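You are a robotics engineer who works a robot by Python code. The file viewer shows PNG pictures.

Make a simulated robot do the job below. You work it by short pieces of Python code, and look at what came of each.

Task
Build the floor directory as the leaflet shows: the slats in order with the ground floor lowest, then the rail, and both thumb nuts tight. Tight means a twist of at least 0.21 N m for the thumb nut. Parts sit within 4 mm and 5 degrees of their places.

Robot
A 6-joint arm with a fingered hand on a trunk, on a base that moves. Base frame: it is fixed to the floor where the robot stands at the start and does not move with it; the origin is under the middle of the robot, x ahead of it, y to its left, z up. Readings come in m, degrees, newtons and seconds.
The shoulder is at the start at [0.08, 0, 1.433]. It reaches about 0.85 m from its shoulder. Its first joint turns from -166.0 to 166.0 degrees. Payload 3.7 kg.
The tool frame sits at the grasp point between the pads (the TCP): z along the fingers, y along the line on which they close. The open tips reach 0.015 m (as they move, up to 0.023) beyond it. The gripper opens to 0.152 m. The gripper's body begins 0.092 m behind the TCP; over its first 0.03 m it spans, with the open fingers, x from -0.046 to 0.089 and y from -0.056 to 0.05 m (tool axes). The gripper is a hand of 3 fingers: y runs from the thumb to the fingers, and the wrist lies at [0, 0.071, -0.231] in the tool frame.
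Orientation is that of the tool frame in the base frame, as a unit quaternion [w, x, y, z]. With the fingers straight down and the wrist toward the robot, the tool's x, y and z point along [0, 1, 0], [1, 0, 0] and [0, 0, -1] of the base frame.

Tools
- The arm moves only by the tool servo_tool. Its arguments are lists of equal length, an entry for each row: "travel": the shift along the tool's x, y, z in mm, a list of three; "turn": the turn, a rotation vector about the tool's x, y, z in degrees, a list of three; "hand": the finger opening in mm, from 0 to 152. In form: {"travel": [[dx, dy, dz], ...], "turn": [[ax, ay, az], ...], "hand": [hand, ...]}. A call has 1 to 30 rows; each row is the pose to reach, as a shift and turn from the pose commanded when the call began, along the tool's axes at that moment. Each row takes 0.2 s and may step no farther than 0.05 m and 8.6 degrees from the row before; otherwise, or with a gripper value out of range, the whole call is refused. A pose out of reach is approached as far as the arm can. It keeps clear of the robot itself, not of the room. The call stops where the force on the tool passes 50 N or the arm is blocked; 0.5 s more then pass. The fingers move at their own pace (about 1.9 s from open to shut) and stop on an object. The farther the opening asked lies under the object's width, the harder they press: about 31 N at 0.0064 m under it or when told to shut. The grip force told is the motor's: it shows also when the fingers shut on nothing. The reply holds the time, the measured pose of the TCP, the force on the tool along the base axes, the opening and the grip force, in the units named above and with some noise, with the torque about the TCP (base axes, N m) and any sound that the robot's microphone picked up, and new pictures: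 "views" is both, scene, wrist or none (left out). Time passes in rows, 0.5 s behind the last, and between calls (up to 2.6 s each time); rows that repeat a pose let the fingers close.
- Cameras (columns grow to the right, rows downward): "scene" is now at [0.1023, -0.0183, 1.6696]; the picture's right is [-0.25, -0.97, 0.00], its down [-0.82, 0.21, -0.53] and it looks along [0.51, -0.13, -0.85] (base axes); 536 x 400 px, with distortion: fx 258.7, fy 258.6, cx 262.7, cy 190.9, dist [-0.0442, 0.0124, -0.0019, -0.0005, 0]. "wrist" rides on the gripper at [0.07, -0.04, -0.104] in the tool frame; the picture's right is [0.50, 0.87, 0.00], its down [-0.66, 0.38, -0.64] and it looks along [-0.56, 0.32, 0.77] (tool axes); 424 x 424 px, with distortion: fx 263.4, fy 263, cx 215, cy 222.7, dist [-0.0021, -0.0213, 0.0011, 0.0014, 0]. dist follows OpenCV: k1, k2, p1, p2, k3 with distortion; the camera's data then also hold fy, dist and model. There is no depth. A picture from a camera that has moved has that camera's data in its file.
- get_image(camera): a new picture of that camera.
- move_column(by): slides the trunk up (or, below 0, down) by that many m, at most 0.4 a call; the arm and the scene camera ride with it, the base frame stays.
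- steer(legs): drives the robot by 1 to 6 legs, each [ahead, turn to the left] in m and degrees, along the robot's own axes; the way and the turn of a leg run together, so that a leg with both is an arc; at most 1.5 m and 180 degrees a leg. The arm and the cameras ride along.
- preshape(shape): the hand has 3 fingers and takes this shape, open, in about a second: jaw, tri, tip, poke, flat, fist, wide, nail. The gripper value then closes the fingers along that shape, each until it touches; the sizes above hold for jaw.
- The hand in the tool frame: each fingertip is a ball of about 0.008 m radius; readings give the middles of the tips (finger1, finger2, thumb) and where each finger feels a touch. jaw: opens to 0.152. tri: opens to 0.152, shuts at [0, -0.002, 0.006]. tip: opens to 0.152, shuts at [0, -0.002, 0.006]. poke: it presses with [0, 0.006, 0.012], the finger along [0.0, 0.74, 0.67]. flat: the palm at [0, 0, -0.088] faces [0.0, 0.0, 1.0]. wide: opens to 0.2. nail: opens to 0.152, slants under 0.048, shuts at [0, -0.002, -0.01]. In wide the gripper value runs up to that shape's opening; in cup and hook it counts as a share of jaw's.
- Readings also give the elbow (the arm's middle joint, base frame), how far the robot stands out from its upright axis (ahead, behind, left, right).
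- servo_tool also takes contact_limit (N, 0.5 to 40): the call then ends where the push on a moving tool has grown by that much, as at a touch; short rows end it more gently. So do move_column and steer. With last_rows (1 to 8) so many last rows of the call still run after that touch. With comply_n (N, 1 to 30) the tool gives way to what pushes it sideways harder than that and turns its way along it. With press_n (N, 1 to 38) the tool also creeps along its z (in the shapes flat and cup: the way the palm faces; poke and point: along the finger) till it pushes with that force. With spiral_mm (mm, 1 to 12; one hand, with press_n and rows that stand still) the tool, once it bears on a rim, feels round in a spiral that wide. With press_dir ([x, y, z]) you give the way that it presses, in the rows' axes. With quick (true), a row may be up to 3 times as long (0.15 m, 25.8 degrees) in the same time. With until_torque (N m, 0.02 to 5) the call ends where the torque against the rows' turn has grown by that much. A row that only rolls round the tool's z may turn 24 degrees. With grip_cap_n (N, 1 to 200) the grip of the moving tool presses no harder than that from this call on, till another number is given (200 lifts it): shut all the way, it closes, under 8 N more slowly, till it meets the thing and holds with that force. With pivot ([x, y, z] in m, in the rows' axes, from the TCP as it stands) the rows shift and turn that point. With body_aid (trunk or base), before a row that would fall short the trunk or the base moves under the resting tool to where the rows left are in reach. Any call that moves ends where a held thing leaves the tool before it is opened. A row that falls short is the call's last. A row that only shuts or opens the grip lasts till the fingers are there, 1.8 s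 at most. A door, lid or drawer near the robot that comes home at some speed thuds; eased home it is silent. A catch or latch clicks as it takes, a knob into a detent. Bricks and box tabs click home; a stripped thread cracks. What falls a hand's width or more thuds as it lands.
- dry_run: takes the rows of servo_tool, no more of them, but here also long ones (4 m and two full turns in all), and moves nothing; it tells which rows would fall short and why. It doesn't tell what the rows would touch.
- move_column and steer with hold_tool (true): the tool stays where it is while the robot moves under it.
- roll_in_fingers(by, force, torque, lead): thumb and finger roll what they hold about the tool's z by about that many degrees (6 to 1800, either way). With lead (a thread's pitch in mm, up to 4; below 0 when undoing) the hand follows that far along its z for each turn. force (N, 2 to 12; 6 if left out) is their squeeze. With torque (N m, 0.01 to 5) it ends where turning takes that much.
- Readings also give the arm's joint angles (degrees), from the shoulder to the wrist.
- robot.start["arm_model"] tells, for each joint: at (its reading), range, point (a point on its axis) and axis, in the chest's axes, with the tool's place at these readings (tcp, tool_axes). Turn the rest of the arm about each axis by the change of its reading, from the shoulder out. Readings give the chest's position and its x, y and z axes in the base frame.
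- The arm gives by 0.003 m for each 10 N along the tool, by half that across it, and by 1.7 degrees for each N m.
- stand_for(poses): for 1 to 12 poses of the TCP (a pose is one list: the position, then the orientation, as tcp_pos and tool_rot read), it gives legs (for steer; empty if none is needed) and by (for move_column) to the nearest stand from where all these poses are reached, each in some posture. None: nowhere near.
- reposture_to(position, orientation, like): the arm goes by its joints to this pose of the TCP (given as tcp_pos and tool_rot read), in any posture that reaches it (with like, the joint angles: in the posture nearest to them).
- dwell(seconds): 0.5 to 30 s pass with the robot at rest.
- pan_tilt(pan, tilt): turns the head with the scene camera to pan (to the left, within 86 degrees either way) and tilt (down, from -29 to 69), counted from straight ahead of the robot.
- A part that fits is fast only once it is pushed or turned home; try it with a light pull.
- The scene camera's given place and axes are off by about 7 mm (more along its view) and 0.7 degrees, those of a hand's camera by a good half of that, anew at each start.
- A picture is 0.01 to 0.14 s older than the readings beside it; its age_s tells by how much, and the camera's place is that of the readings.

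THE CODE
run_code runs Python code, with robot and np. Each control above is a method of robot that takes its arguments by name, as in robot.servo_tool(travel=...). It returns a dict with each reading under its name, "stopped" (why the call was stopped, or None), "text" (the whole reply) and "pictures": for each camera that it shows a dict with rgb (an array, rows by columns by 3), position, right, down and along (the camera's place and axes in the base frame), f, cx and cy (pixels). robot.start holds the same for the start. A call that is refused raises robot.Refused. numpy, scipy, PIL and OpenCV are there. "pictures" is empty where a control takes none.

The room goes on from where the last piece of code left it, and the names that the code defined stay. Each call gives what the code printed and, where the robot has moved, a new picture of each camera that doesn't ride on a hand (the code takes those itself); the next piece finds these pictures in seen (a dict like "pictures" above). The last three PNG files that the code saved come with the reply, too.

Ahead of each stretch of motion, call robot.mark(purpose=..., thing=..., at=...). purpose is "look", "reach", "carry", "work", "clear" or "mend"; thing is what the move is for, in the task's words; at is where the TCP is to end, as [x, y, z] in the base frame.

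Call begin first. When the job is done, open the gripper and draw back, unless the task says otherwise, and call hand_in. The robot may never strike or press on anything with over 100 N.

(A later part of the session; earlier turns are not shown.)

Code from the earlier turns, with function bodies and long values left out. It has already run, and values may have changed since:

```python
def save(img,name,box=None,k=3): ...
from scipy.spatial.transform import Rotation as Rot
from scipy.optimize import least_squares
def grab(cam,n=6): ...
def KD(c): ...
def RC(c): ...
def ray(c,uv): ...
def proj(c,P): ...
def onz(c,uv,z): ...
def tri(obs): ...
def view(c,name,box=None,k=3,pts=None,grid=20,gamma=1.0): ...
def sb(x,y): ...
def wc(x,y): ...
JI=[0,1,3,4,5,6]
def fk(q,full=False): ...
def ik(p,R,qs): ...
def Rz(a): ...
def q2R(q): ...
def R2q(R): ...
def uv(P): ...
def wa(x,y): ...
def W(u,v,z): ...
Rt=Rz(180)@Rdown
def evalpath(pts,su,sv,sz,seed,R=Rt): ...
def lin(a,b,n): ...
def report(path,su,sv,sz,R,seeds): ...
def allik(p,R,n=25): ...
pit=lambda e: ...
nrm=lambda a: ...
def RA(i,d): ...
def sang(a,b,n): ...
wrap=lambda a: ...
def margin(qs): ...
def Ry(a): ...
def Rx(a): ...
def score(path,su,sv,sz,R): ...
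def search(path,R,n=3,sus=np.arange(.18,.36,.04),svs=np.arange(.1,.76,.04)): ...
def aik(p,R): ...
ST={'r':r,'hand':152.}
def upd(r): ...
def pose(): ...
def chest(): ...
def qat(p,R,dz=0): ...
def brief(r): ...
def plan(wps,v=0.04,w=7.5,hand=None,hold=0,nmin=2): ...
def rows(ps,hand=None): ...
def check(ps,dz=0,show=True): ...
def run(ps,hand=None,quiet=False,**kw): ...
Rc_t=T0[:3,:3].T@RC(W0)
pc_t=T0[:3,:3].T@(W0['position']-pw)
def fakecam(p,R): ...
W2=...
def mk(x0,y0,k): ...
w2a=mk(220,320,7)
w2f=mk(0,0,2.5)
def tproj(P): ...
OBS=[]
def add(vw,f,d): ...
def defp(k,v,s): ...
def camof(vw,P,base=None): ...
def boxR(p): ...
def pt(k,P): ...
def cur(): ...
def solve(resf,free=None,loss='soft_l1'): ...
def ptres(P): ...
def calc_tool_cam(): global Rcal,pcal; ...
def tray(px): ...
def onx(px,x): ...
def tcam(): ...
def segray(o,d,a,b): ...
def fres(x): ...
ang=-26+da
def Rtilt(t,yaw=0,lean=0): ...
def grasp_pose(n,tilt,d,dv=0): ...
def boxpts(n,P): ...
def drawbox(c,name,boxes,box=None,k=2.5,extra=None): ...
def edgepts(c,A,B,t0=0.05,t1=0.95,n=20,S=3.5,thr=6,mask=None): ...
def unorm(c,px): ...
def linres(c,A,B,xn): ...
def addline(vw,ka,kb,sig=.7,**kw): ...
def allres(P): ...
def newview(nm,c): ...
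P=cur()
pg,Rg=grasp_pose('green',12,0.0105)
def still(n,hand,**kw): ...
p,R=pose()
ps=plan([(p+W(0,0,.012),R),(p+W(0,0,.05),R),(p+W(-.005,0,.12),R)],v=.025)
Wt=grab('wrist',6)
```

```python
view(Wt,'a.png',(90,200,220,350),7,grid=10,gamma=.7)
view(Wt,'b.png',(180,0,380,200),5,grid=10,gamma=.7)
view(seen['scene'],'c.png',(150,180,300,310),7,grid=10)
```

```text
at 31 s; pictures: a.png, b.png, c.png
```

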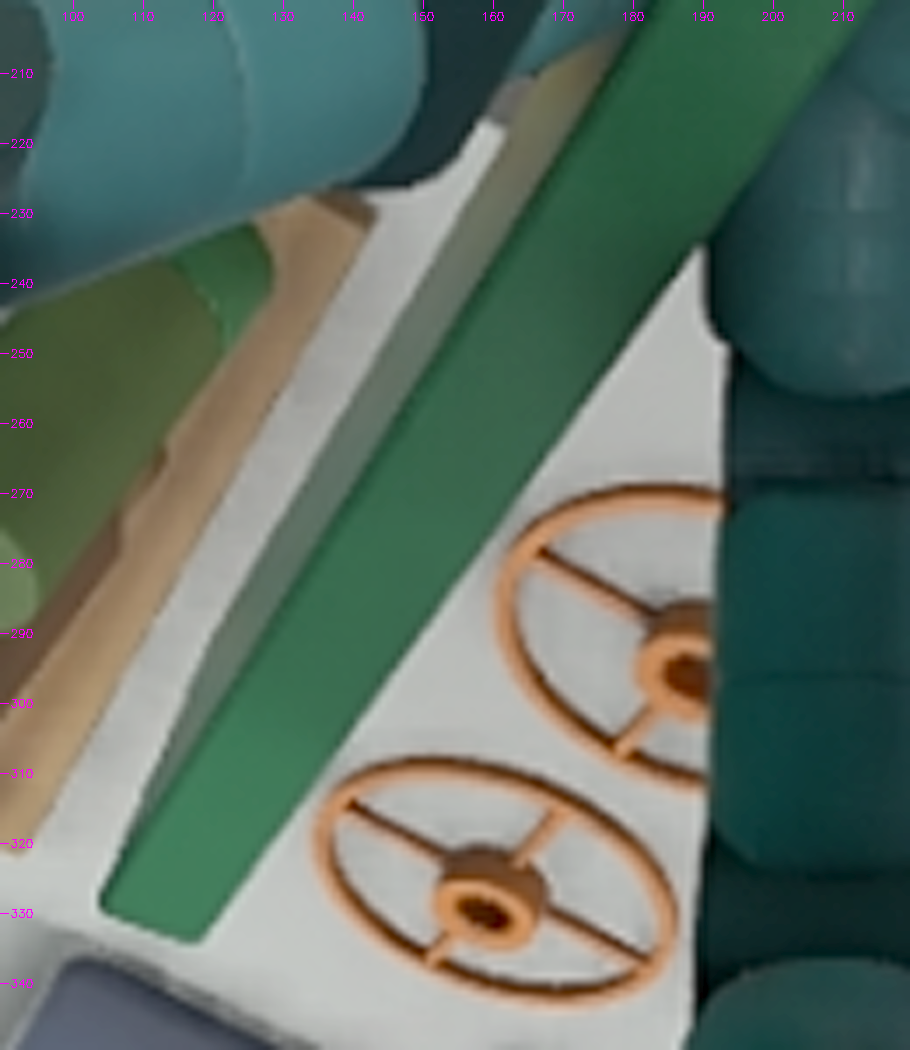

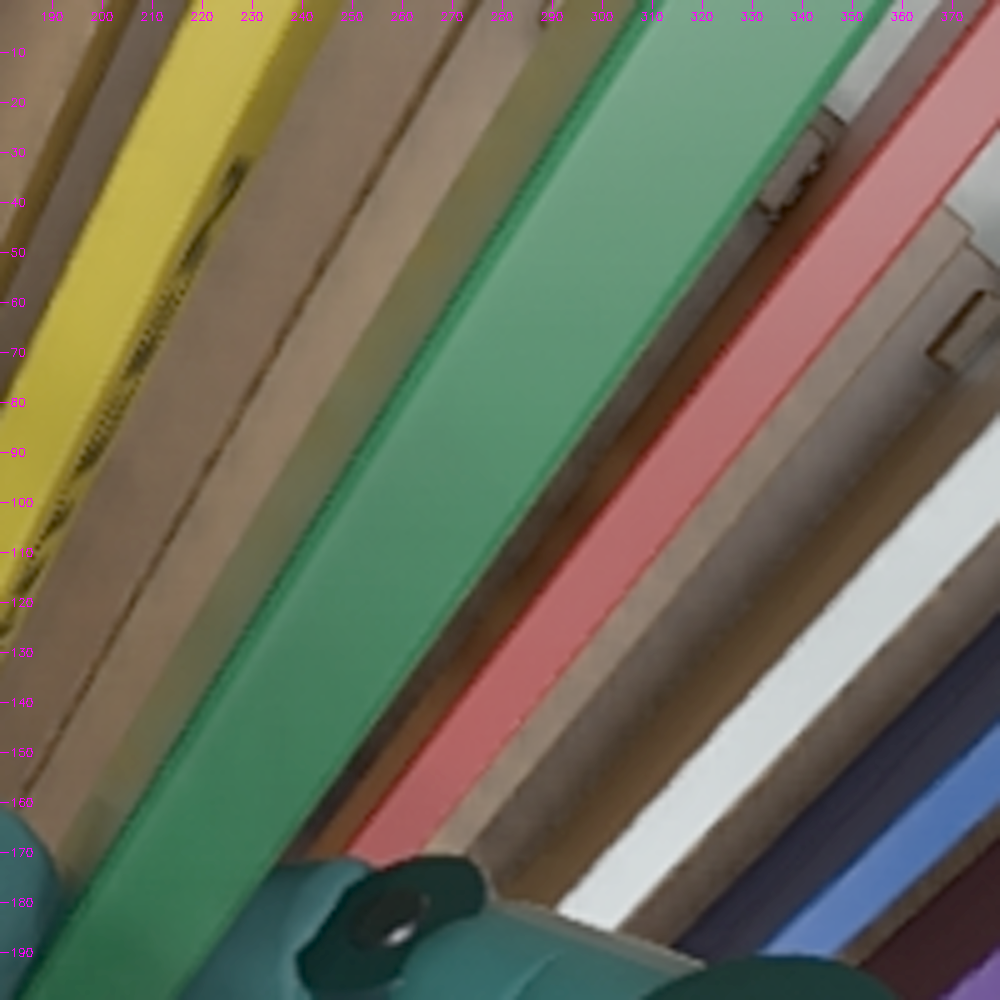

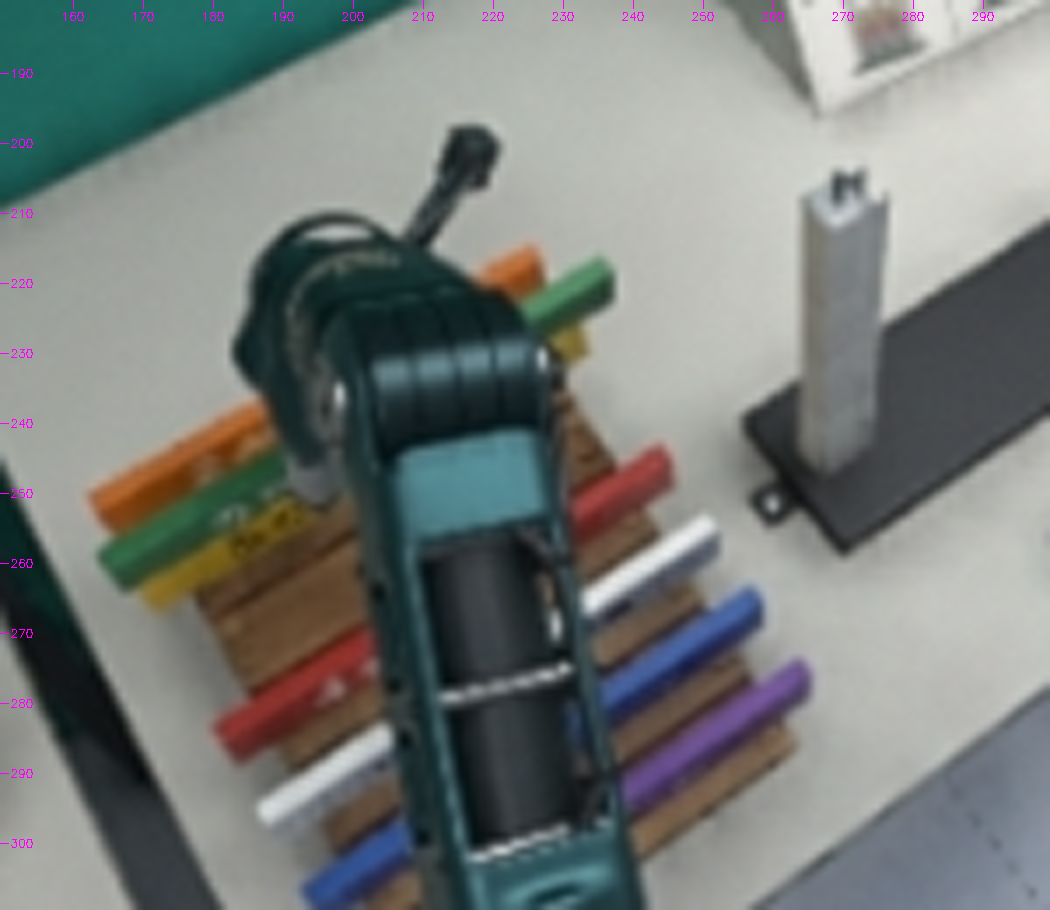

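```python
SD=np.array([.011,.2595,.0343])
def slatbox(h,p,R,dim=None):
    """h: offset in tool frame(3) + rotvec (slat axes relative to nominal)"""
    dim=SD if dim is None else dim
    Rs=R@Rt.T@Rot.from_rotvec(h[3:6]).as_matrix()   # columns: slat u,v,z axes in world
    c=p+R@h[:3]
    return c,Rs,(lambda a,b,cc:c+Rs@(np.array([a,b,cc])*dim/2))
def fit_inhand(img,h0,manual=None,S=2.5,iters=3,show=None,T=None):
    c=dict(img);c['position']=pcal;c['right'],c['down'],c['along']=Rcal.T
    h=np.array(h0,float);I=np.eye(3);O=np.zeros(3)
    tips=np.array(ST['r']['fingertips']);mid=(tips[2]+(tips[0]+tips[1])/2)/2
    def fit(lines,h):
        def f(h):
            cc,Rs,k=slatbox(h,O,I)
            r=np.concatenate([linres(c,k(*a),k(*b),xn)/.5 for a,b,xn in lines])
            r=np.sign(r)*np.sqrt(2*(np.sqrt(1+r*r)-1))
            return np.r_[r,(mid-cc)@Rs[:,0]/.0015,(h-h0)/[.003,.003,.003,.05,.15,.05]]
        s=least_squares(f,h,x_scale=[.001]*3+[.01]*3);return s.x,s
    if manual: h,s=fit([(a,b,unorm(c,px)) for a,b,px in manual],h)
    allp=[]
    for it in range(iters):
        cc,Rs,k=slatbox(h,O,I);lines=[];allp=[]
        back=(pcal-k(1,0,1))@Rs[:,0]>0.003
        E=[((1,-1,1),(1,1,1),.2,.45,10),((1,-1,1),(1,1,1),.58,.97,12),((-1,-1,1),(-1,1,1),.2,.45,10),((-1,-1,1),(-1,1,1),.62,.97,12),((-1,1,1),(1,1,1),.3,.7,3)]
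        if back: E+=[((1,-1,-1),(1,1,-1),.1,.42,10),((1,-1,-1),(1,1,-1),.68,.97,10),((1,1,-1),(1,1,1),.1,.6,5)]
        for a,b,t0,t1,n in E:
            e=edgepts(c,k(*a),k(*b),t0,t1,n,S=S if it==0 else min(S,2),thr=3)
            if len(e): lines.append((a,b,unorm(c,e)));allp+=list(e)
        h,s=fit(lines,h)
    cc,Rs,k=slatbox(h,O,I)
    if show: drawbox(c,show,[[k(a,b,d) for a in(-1,1) for b in(-1,1) for d in(-1,1)]],box=(60,0,380,360),k=3)
    print('inhand',h[:3],'deg',np.degrees(h[3:]).round(2),'n',len(allp),'rms %.2f'%np.sqrt(np.mean(s.fun**2)),'sd',np.sqrt(np.diag(np.linalg.inv(s.jac.T@s.jac))))
    return h
ia=mk(90,200,7);ib=mk(180,0,5)
man=[((1,-1,1),(1,1,1),[ia(97,905),ia(655,0),ib(640,0),ib(20,990)]),((-1,-1,1),(-1,1,1),[ia(203,945),ia(700,245),ib(888,0),ib(175,1000)]),((1,-1,-1),(1,1,-1),[ia(208,648),ia(505,127),ib(555,0)]),((-1,1,1),(1,1,1),[ia(110,917),ia(190,943)]),((1,1,-1),(1,1,1),[ia(208,648),ia(150,790)])]
H=fit_inhand(Wt,[0,-.007,.012,0,.15,0],man,show='a.png')
```

```text
inhand [ 0.0062 -0.0092  0.0045] deg [-1.38  5.07  0.26] n 66 rms 0.63 sd [0.0019 0.0001 0.0005 0.0058 0.0025 0.0013]
at 31 s; pictures: a.png
```

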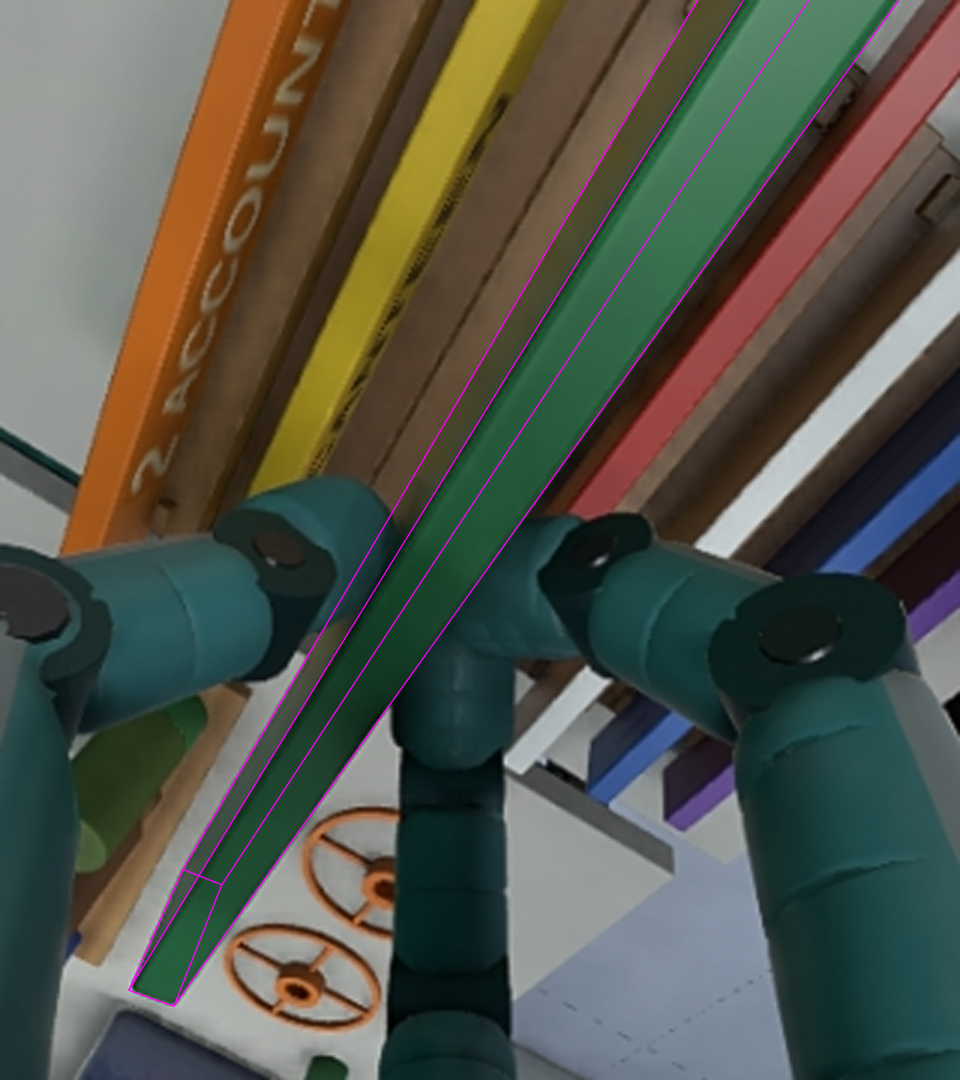

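```python
SD=np.array([.0118,.2595,.0343])
H=fit_inhand(Wt,[0,-.008,.0115,0,.09,0],man,show='a.png')
P=cur()
def toolfor(h,c,Rs=None):
    """tool pose that puts the held slat's middle at c (uv) with axes Rs (uv frame)"""
    Rs=np.eye(3) if Rs is None else Rs
    R=Rz(ang)@Rs@Rot.from_rotvec(h[3:6]).as_matrix().T@Rt
    return W(*c)-R@h[:3],R
for z,dzs in ((1.065,(0,.02,.045)),(1.03,(0,.02,.045)),(.99,(0,-.05,.045)),(.775,(-.1,-.15,-.2))):
    p,R=toolfor(H,[.622,.2015,z])
    print(z,uv(p),[None if q is None else q[JI].round() for q in [qat(p,R,dz) for dz in dzs]])
```

```text
inhand [-0.0019 -0.0078  0.0097] deg [-0.78  4.85  0.14] n 68 rms 0.48 sd [0.0019 0.0001 0.0005 0.0058 0.0025 0.0013]
1.065 [0.6134 0.1995 1.074 ] [array([ 57.,  52.,  57.,  38., -84., 124.]), array([ 57.,  51.,  54.,  39., -82., 122.]), array([ 57.,  50.,  50.,  39., -78., 119.])]
1.03 [0.6134 0.1995 1.039 ] [array([ 57.,  51.,  51.,  39., -79., 120.]), array([ 57.,  50.,  47.,  40., -76., 118.]), array([ 57.,  51.,  41.,  41., -72., 114.])]
0.99 [0.6134 0.1995 0.999 ] [array([ 57.,  51.,  43.,  40., -73., 115.]), array([ 57.,  51.,  53.,  39., -81., 122.]), array([ 57.,  55.,  22.,  45., -61., 103.])]
0.775 [0.6134 0.1995 0.784 ] [None, None, array([ 57.,  51.,  38.,  41., -70., 112.])]
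at 31 s; pictures: a.png
```

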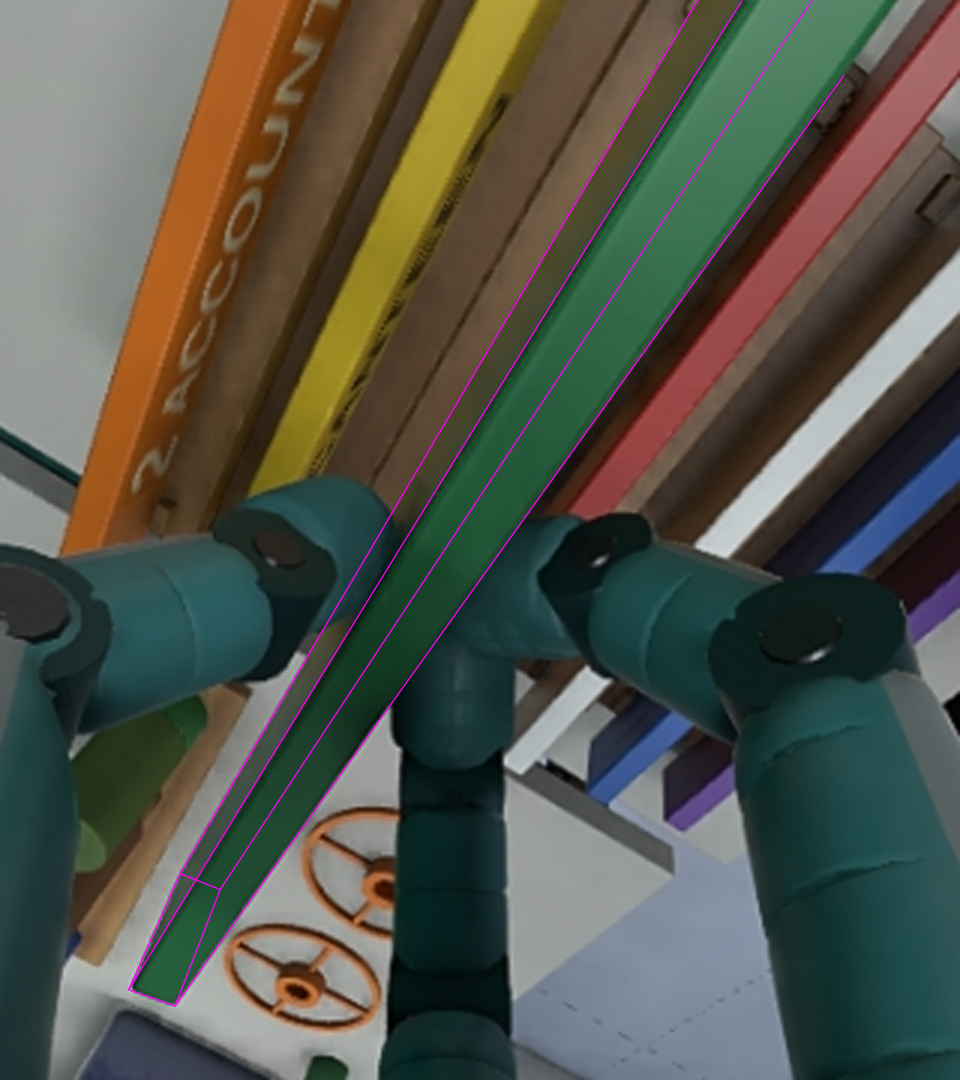

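```python
H[0]=-0.0005;H[3]=np.radians(-0.3)
p,R=toolfor(H,[.622,.2015,1.06])
p0,R0=pose()
ps=plan([(W(.685,.51,1.025),R0),(W(.665,.37,1.072),R),(W(.625,.24,1.075),R),(p,R)],v=.04)
if check(ps):
    r=run(ps)
    W5=grab('wrist',8);S5=grab('scene',10)
    view(W5,'a.png',None,2.5)
    view(W5,'b.png',(80,220,200,340),8,grid=10,gamma=.8)
    view(S5,'c.png',(250,130,370,250),8,grid=10)
```

```text
n 12 margin [107.6  73.1  36.2 125.8  23.5  13.7] maxstep 9.6 end [ 56.4  50.9  57.4  38.2 -83.9 124.2]
t 33.6 uv [0.61   0.201  1.0705] rot [ 0.41 -4.89 -0.33] F [-0.9  0.  -1.7] M [ 0.03  0.01 -0.01] w 0.0161 ff 18.6 q [ 56.8  50.9  57.6  38.5 -84.3 124.1] sz 1.4319 stop None
    fingertips: [[0.0056, 0.0037, 0.0015], [-0.0058, 0.0036, 0.0021], [0.0009, -0.0186, 0.0063]]
    touch: [[0.0038, -0.0003, 0.0064], [-0.0036, 0.0, 0.0061], [0.0002, -0.0145, 0.0055]]
    joints allow a turn about the tool's z of: [40.0, -30.0]
at 34 s; pictures: scene, a.png, b.png, c.png
```

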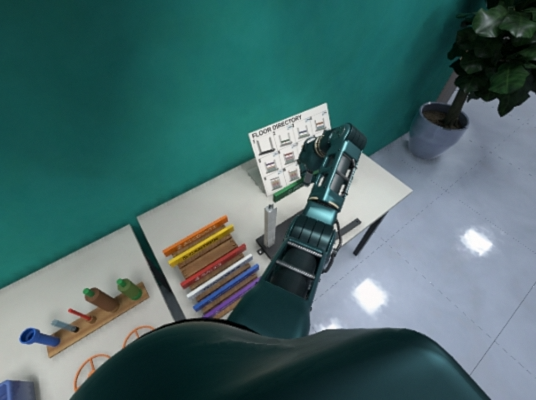

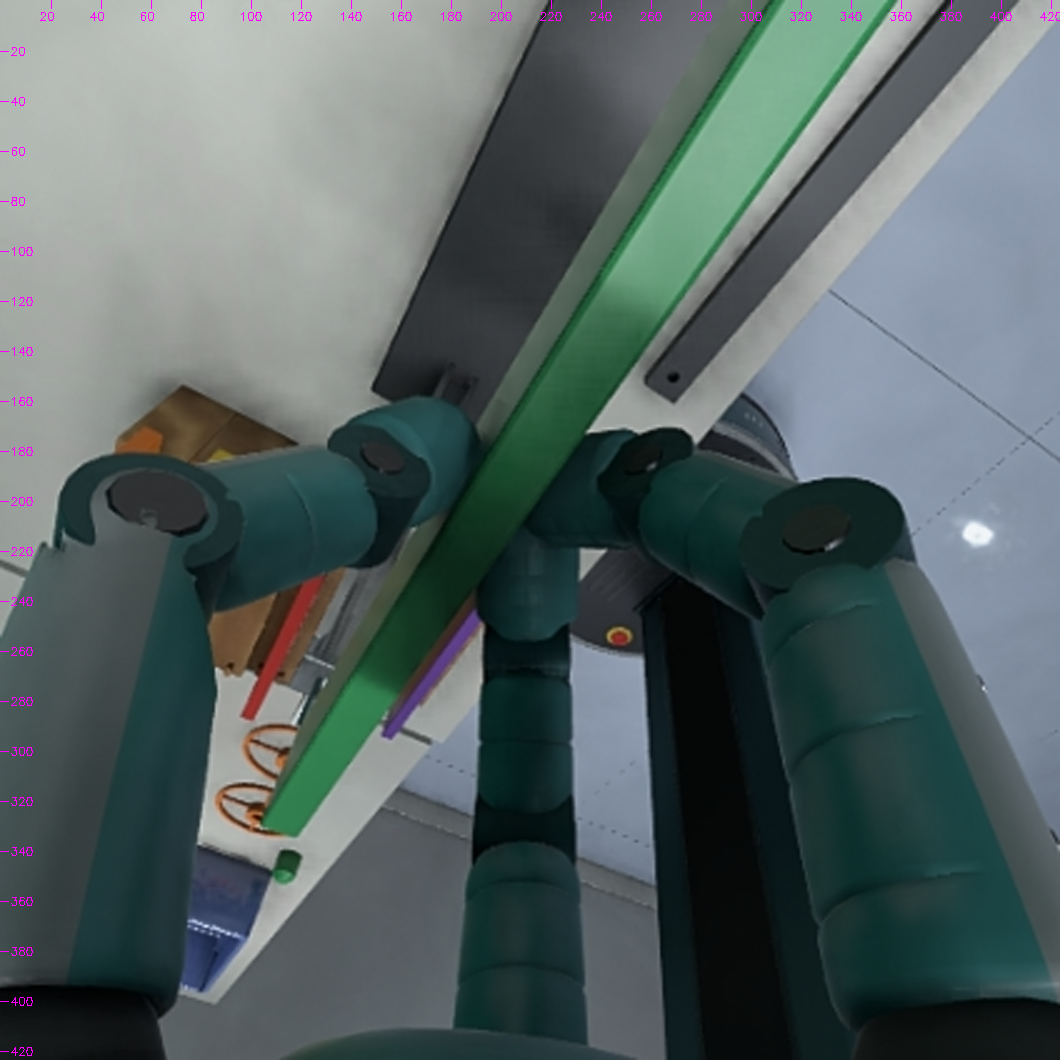

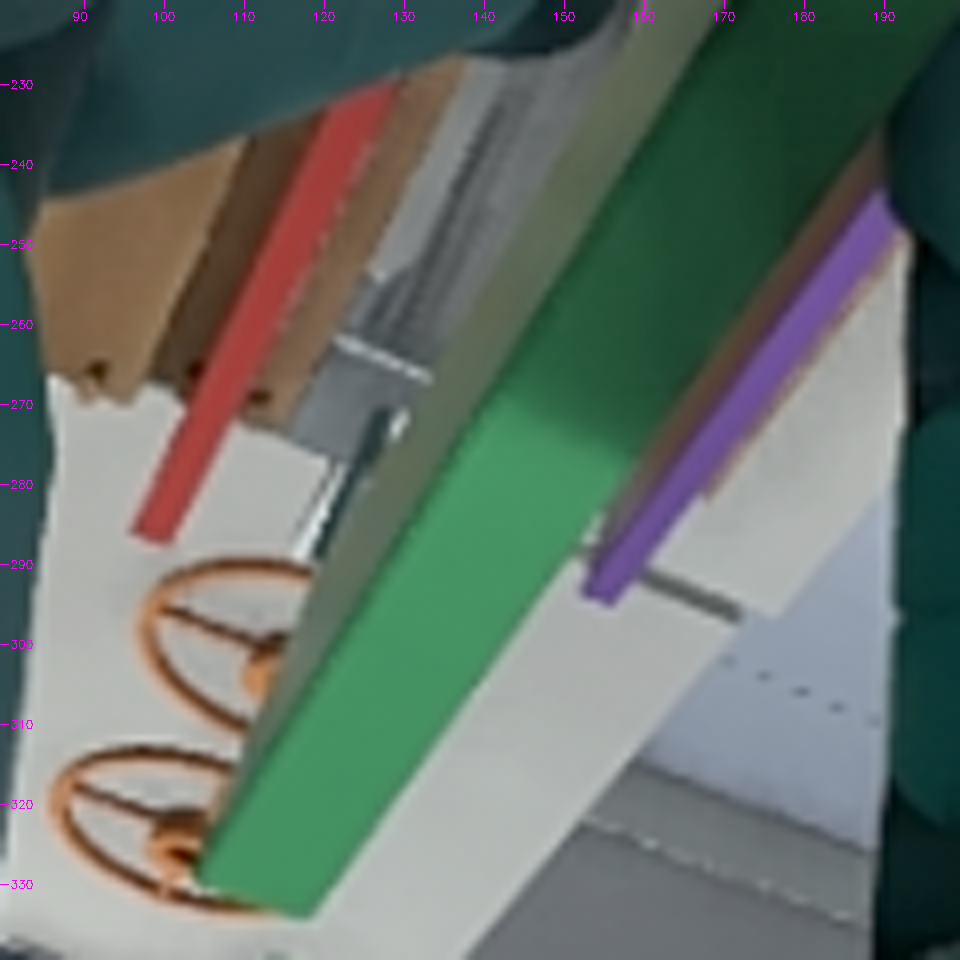

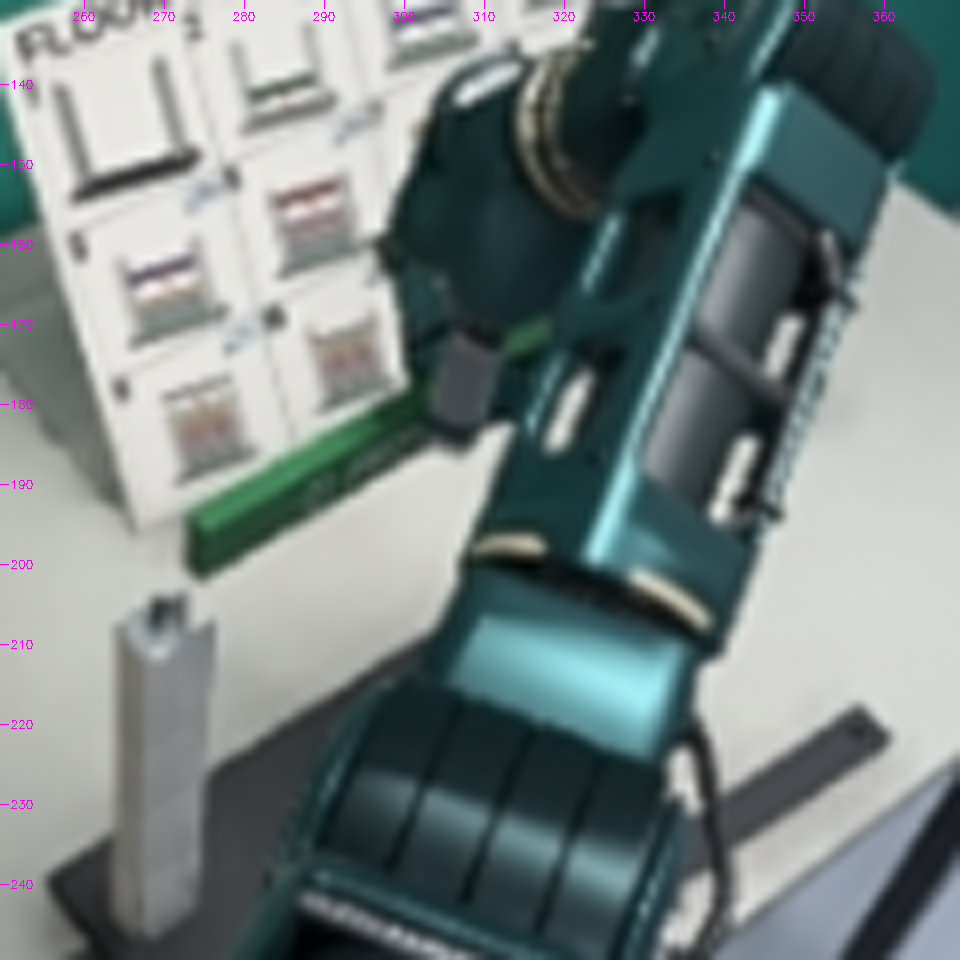

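```python
W5=grab('wrist',20)
newview('W5',W5)
add('W5',w2f,{'hL':(673,377),('base',1,1,1):(371,388)})
w5b=mk(80,220,8)
add('W5',w5b,{('red',1,1,1):(131,534),('red',-1,1,1):(168,548),('purple',1,1,1):(581,596),('purple',-1,1,1):(612,607)})
solve(allres)
print(addline('W5',('base',1,-1,1),('base',1,1,1),t0=.3,t1=.97,S=2))
print(addline('W0',('base',1,-1,1),('base',1,1,1),t0=.25,t1=.75,S=2),addline('W2',('base',-1,-1,1),('base',-1,1,1),t0=.03,t1=.55,S=2),addline('W2',('base',1,-1,-1),('base',1,1,-1),t0=.03,t1=.97,S=2),addline('W0',('base',-1,-1,-1),('base',-1,1,-1),t0=.03,t1=.97,S=2))
sd=solve(allres);P=cur();calc_tool_cam();print(pcal)
for k in ['cam','base','bdim','tipL','tipR','hL','hR','dW5']: print(k,P[k],sd[k])
c5=camof('W5',P)
view(W5,'a.png',(110,220,170,300),14,grid=10,gamma=.9,pts=proj(c5,[pt('tipL',P)]))
view(W5,'b.png',(145,125,205,175),16,grid=10,gamma=.5)
view(W2,'c.png',(222,322,268,362),22,grid=10,gamma=1)
```

```text
19
20 20 20 20
[ 0.0662 -0.0362 -0.1006]
cam [ 0.0015  0.0021  0.0061 -0.0019  0.0029 -0.006 ] [0.0006 0.0016 0.0019 0.0012 0.0013 0.0016]
base [0.6241 0.2023 0.7491 0.0015] [0.0007 0.001  0.0025 0.0024]
bdim [0.0988 0.3347 0.0165] [0.0006 0.0015 0.0009]
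tipL [0.6232 0.3446 1.0338] [0.0009 0.0008 0.0024]
tipR [0.623  0.0589 1.0336] [0.0012 0.0018 0.0026]
hL [0.5033 0.2561 0.7512] [0.0009 0.0009 0.0026]
hR [ 0.4927 -0.028   0.7522] [0.0014 0.0026 0.0031]
dW5 [ 0.0003 -0.      0.0001 -0.      0.0007  0.0002] [0.0004 0.0004 0.0004 0.0008 0.0009 0.0009]
at 34 s; pictures: a.png, b.png, c.png
```

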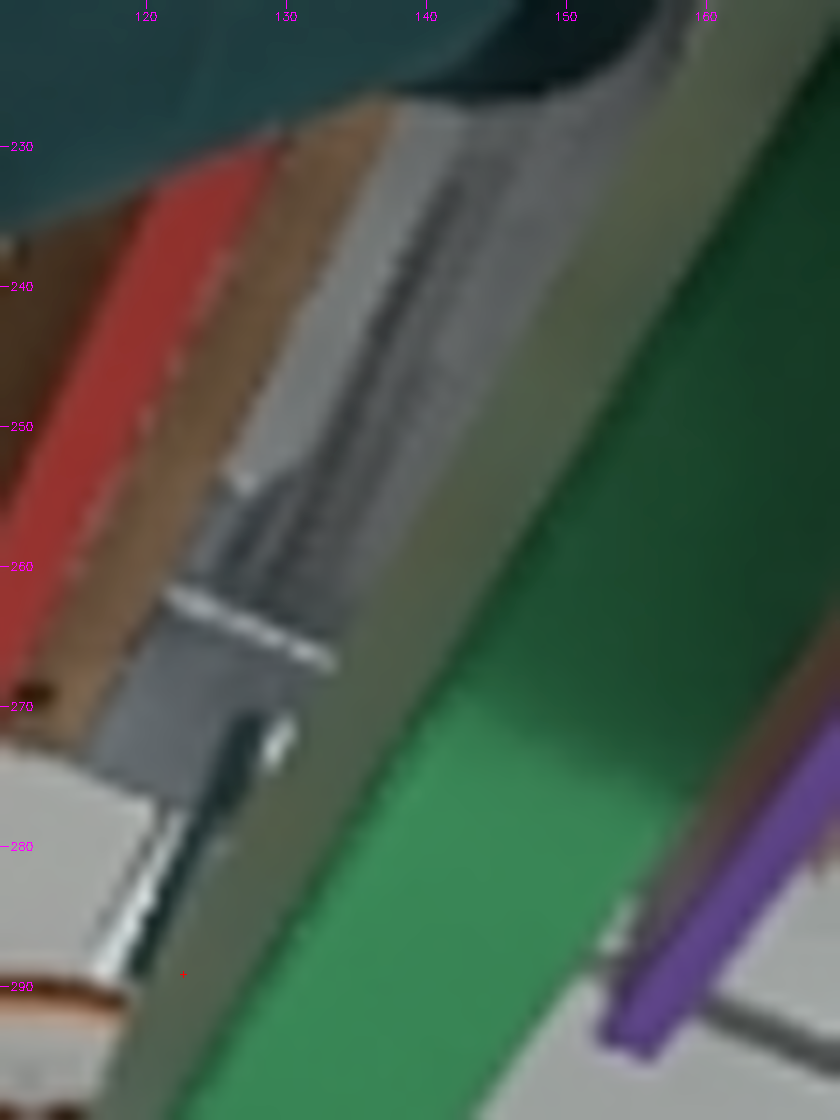

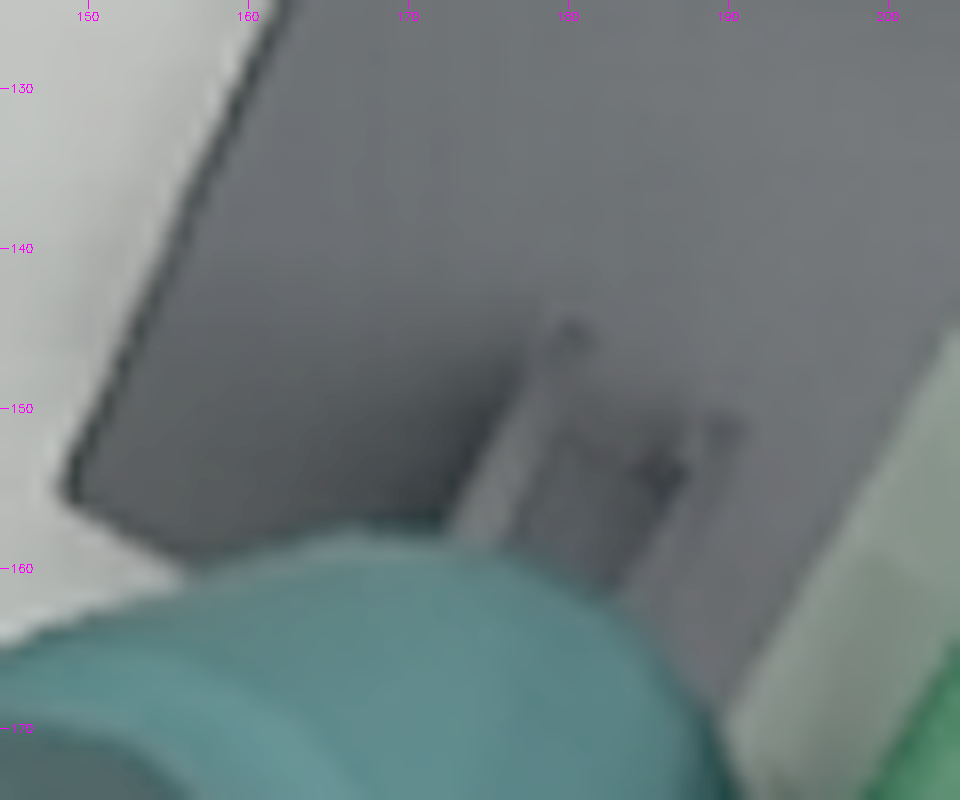

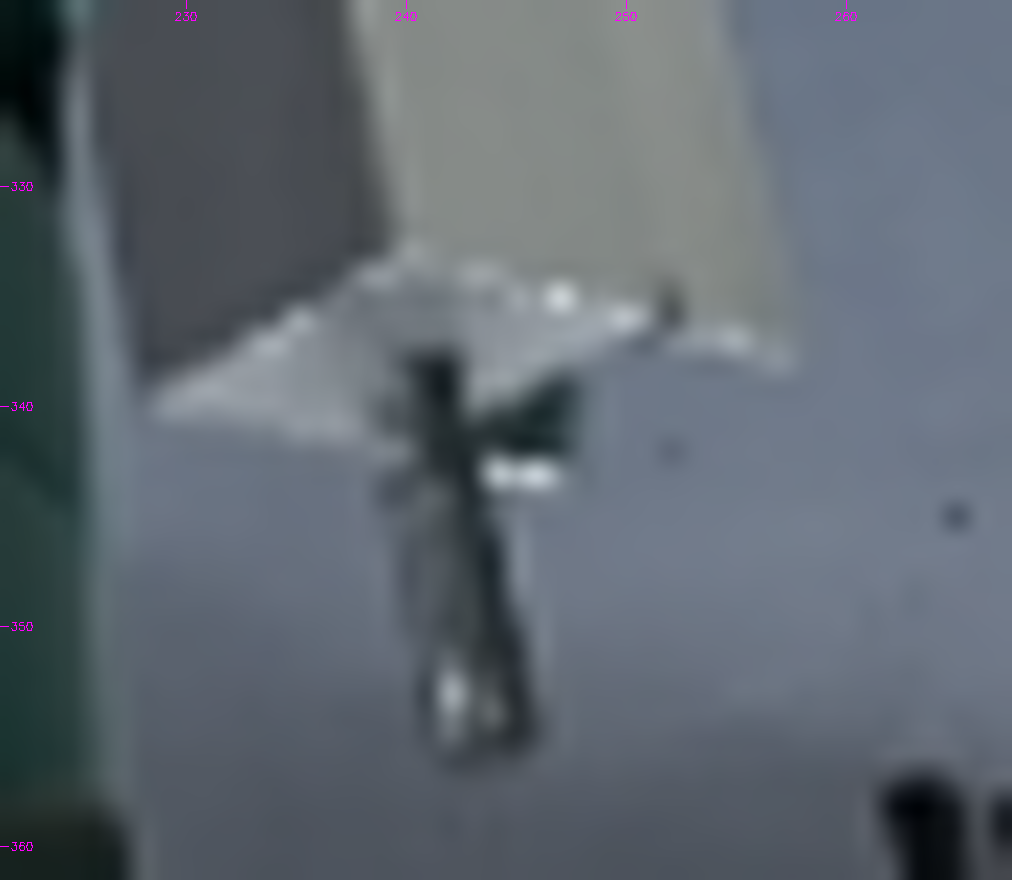

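```python
defp('post',[.132,.152,.012,1.01,.122,.012,.142,1.034],1) # inner, outer, halfwidth, top, lip tip, lip halfwidth, stud, studtip
_pt=pt
def pt(k,P):
    if not isinstance(k,str) and k[0] in('ci','co','lip','sb','st','cib','cob','lipb'):
        a,b,w,z,c,w2,s,zs=P['post'];B=P['base'];zb=B[2]+P['bdim'][2]/2
        loc={'ci':(w,a,z),'co':(w,b,z),'lip':(w2,c,z),'sb':(0,s,z),'st':(0,s,zs),'cib':(w,a,zb),'cob':(w,b,zb),'lipb':(w,c,zb)}[k[0]]
        x=Rz(np.degrees(B[3]))@np.array([loc[0]*k[1],loc[1]*k[2],0]);return W(B[0]+x[0],B[1]+x[1],loc[2])
    return _pt(k,P)
OBS[:]=[o for o in OBS if o[1] not in('tipL','tipR')]
add('W5',mk(110,220,14),{('ci',1,1):(165,590),('co',1,1):(76,765),('lip',1,1):(228,468),('st',0,1):(135,990)})
add('W2',mk(222,322,22),{('co',-1,1):(142,408),('co',1,1):(408,252),('ci',1,1):(665,322),('lip',1,1):(797,360),('lip',-1,1):(560,480),('st',0,1):(480,745),('sb',0,1):(432,368)})
add('W0',mk(210,320,12),{('co',-1,1):(412,268),('co',1,1):(500,348),('st',0,1):(381,515),('sb',0,1):(372,335)})
add('W0',mk(85,340,12),{('co',-1,-1):(168,545),('lip',-1,-1):(328,508),('lip',1,-1):(435,545),('st',0,-1):(235,705),('sb',0,-1):(275,545)})
add('W2',w2a,{('co',1,-1):(951,283),('lip',1,-1):(880,270),('lip',-1,-1):(820,298),('sb',0,-1):(897,292),('st',0,-1):(934,379)})
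sd=solve(allres);P=cur();calc_tool_cam();print(pcal)
for k in ['cam','base','bdim','post','dW5','green']: print(k,P[k],sd[k])
for vw,k,px in OBS:
    if k[0] in('ci','co','lip','sb','st'): print(vw,k,(proj(camof(vw,P),pt(k,P))[0]-px).round(1))
```

```text
[ 0.0668 -0.0361 -0.1008]
cam [ 0.0019  0.0019  0.0056 -0.0029  0.0021 -0.0073] [0.0005 0.0016 0.0019 0.001  0.0012 0.0013]
base [0.624  0.2019 0.7499 0.0005] [0.0006 0.0008 0.0025 0.002 ]
bdim [0.0988 0.3351 0.0163] [0.0005 0.0012 0.0008]
post [0.1329 0.1542 0.0107 1.0139 0.1197 0.0102 0.1427 1.035 ] [0.0008 0.0006 0.0003 0.0024 0.0006 0.0003 0.0006 0.0024]
dW5 [ 0.0004 -0.0002  0.0002  0.0003  0.0008  0.0002] [0.0004 0.0003 0.0004 0.0008 0.0008 0.0009]
green [0.6913 0.5612 0.8181 0.0008 0.0002] [0.0004 0.0005 0.0024 0.0019 0.0077]
W5 ('ci', 1, 1) [-0.1 -0.3]
W5 ('co', 1, 1) [-0.4 -0.2]
W5 ('lip', 1, 1) [0.4 0.2]
W5 ('st', 0, 1) [ 1.6 -0.2]
W2 ('co', -1, 1) [0.2 0.1]
W2 ('co', 1, 1) [-0.3  0.3]
W2 ('ci', 1, 1) [-0.3 -0.1]
W2 ('lip', 1, 1) [ 0.3 -0.1]
W2 ('lip', -1, 1) [0.1 0.5]
W2 ('st', 0, 1) [0.6 0.1]
W2 ('sb', 0, 1) [-0.9 -0.1]
W0 ('co', -1, 1) [-0.1  0.2]
W0 ('co', 1, 1) [ 0.3 -0.7]
W0 ('st', 0, 1) [0.5 0.1]
W0 ('sb', 0, 1) [ 0.2 -0.4]
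W0 ('co', -1, -1) [0.6 0.2]
W0 ('lip', -1, -1) [-0.  -0.2]
W0 ('lip', 1, -1) [-0.3  0.2]
W0 ('st', 0, -1) [0.2 0.5]
W0 ('sb', 0, -1) [0.4 0.9]
W2 ('co', 1, -1) [ 0.1 -0.1]
W2 ('lip', 1, -1) [ 1.1 -0.1]
W2 ('lip', -1, -1) [-0. -0.]
W2 ('sb', 0, -1) [-0.2  0.1]
W2 ('st', 0, -1) [ 0.1 -0.2]
at 34 s; pictures: none, as the robot has not moved
```

```python
FU,FV=P['base'][:2];ZT=P['post'][3];ZB=P['base'][2]+P['bdim'][2]/2
H=fit_inhand(W5,H)
def slat_now(h):
    p,R=pose();c,Rs,k=slatbox(h,p,R)
    L=uv(k(0,1,-1));Rr=uv(k(0,-1,-1))
    print('slat bottom L',L,'R',Rr,'dU L/R %.1f %.1f dV %.1f'%((L[0]-FU)*1e3,(Rr[0]-FU)*1e3,(uv(c)[1]-FV)*1e3),'roll %.1f'%np.degrees(np.arcsin(uv(Rs[:,2])[0])))
    return uv(c)
slat_now(H)
Hs=H.copy();Hs[0]=(H[0]-.0005)/2;Hs[3]=H[3]/2
p,R=toolfor(Hs,[FU,FV,ZT+.017+.006])
p0,_=pose()
ps=plan([(p+W(0,0,.018),R),(p,R)],v=.012,w=3);check(ps);r=run(ps)
slat_now(Hs)
W6=grab('wrist',8)
def postboxes(P):
    a,b,w,z,c,w2,s,zs=P['post'];B=P['base'];out=[]
    for sg in(1,-1): out.append([W(B[0]+i*w,B[1]+sg*j,k) for i in(-1,1) for j in(a,b) for k in(ZB,z)])
    return out
def showins(img,h,name='a.png',box=(80,215,190,345),k=8):
    P=cur();p,R=pose();cc,Rs,kk=slatbox(h,p,R)
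    drawbox(camof(None,P,img),name,postboxes(P)[:1]+[[kk(a,b,d) for a in(-1,1) for b in(-1,1) for d in(-1,1)]],box=box,k=k)
showins(W6,Hs);view(W6,'b.png',(80,215,190,345),8,grid=10)
```

```text
inhand [-0.004  -0.0078  0.01  ] deg [-0.38  3.97  0.32] n 66 rms 0.91 sd [0.002  0.0001 0.0005 0.0063 0.0029 0.0015]
slat bottom L [0.6189 0.3348 1.0442] R [0.6188 0.0753 1.044 ] dU L/R -5.1 -5.2 dV 3.1 roll -0.9
n 4 margin [107.8  72.7  50.7 126.3  31.4  47.8] maxstep 2.1 end [ 55.9  50.9  52.7  37.5 -80.2 121.8]
t 34.7 uv [0.6163 0.1991 1.0451] rot [-0.05 -3.91 -0.24] F [-0.6  0.4 -0.7] M [-0.02  0.04  0.  ] w 0.0161 ff 18.2 q [ 55.8  51.3  51.5  37.5 -79.4 121.1] sz 1.4319 stop None
    fingertips: [[0.0056, 0.0037, 0.0015], [-0.0058, 0.0036, 0.0021], [0.0009, -0.0186, 0.0063]]
    touch: [[0.0033, -0.0007, 0.0056], [-0.0041, -0.0001, 0.0054], [-0.0004, -0.0149, 0.007]]
    joints allow a turn about the tool's z of: [40.0, -30.0]
slat bottom L [0.6245 0.331  1.018 ] R [0.6249 0.0715 1.0191] dU L/R 0.5 0.8 dV -0.7 roll 0.1
at 35 s; pictures: scene, a.png, b.png
```

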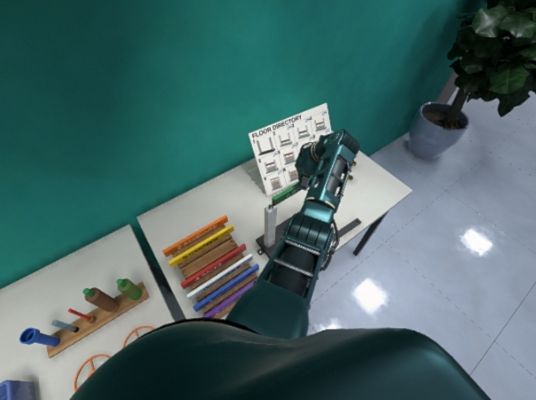

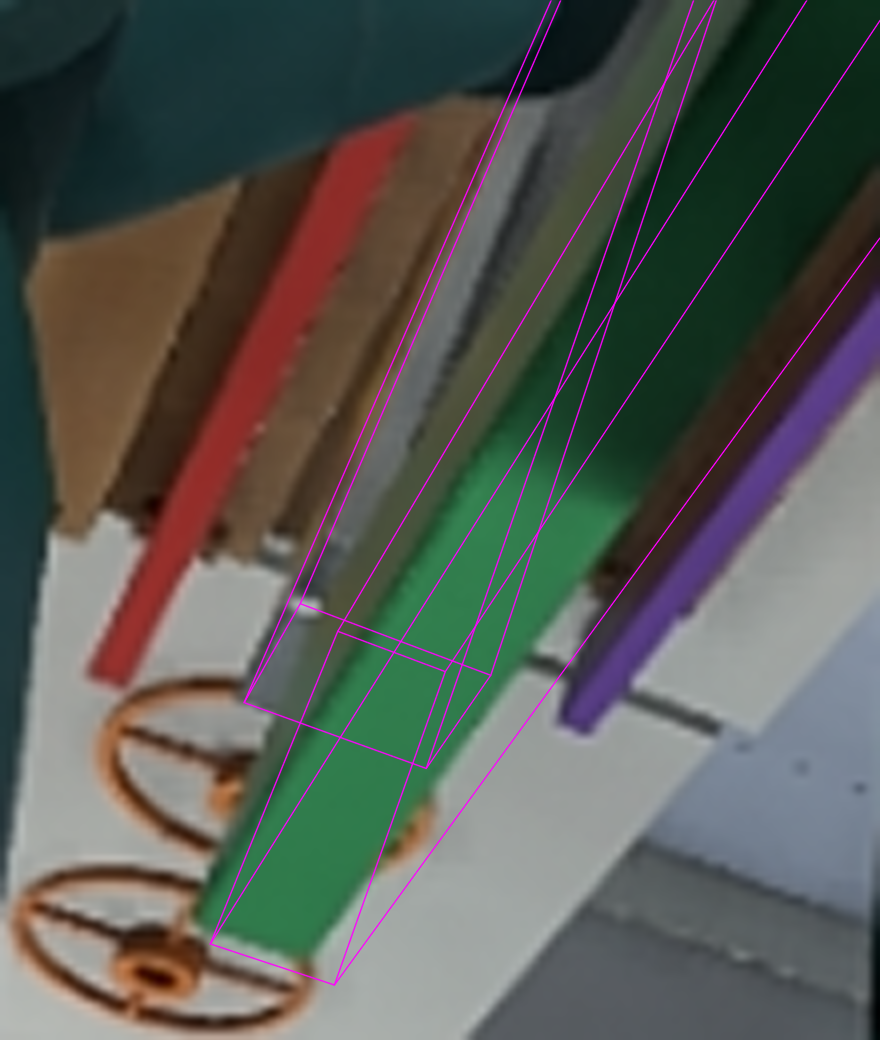

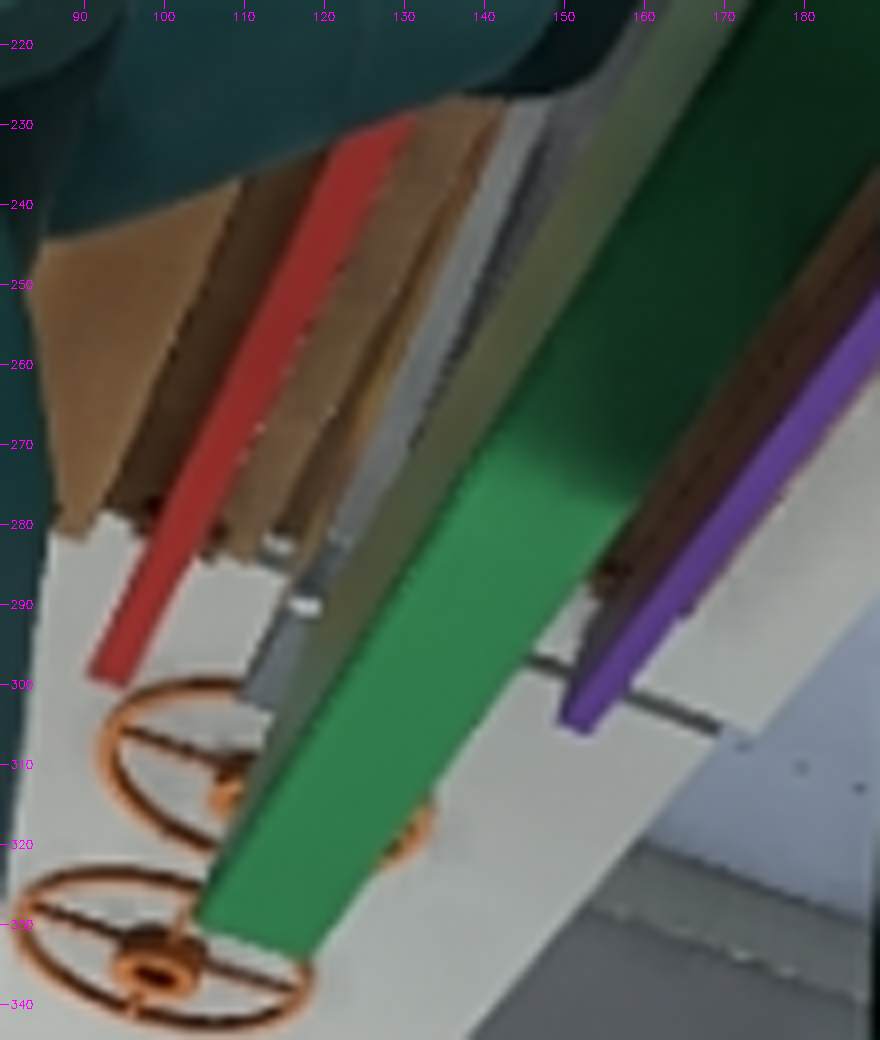

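```python
p,R=pose();c6=camof(None,P,W6)
print(R.T@(W6['position']-p),pc_t,np.degrees(Rot.from_matrix((R.T@RC(W6))@Rc_t.T).as_rotvec()))
print(R.T@(c6['position']-p),pcal)
H2=fit_inhand(W6,[-.001,-.0078,.0097,-.01,.085,0],show='a.png')
slat_now(H2)
showins(W6,H2,'b.png')
```

```text
[ 0.07   -0.0429 -0.1033] [ 0.0702 -0.0403 -0.1039] [-0.0511  0.0514  0.0454]
[ 0.0666 -0.0386 -0.1001] [ 0.0668 -0.0361 -0.1008]
inhand [-0.0018 -0.0078  0.0099] deg [-0.4   3.92  0.32] n 68 rms 0.90 sd [0.002  0.0001 0.0005 0.0062 0.0028 0.0015]
slat bottom L [0.6246 0.3305 1.0176] R [0.6249 0.071  1.0197] dU L/R 0.6 0.9 dV -1.0 roll 0.0
at 35 s; pictures: a.png, b.png
```

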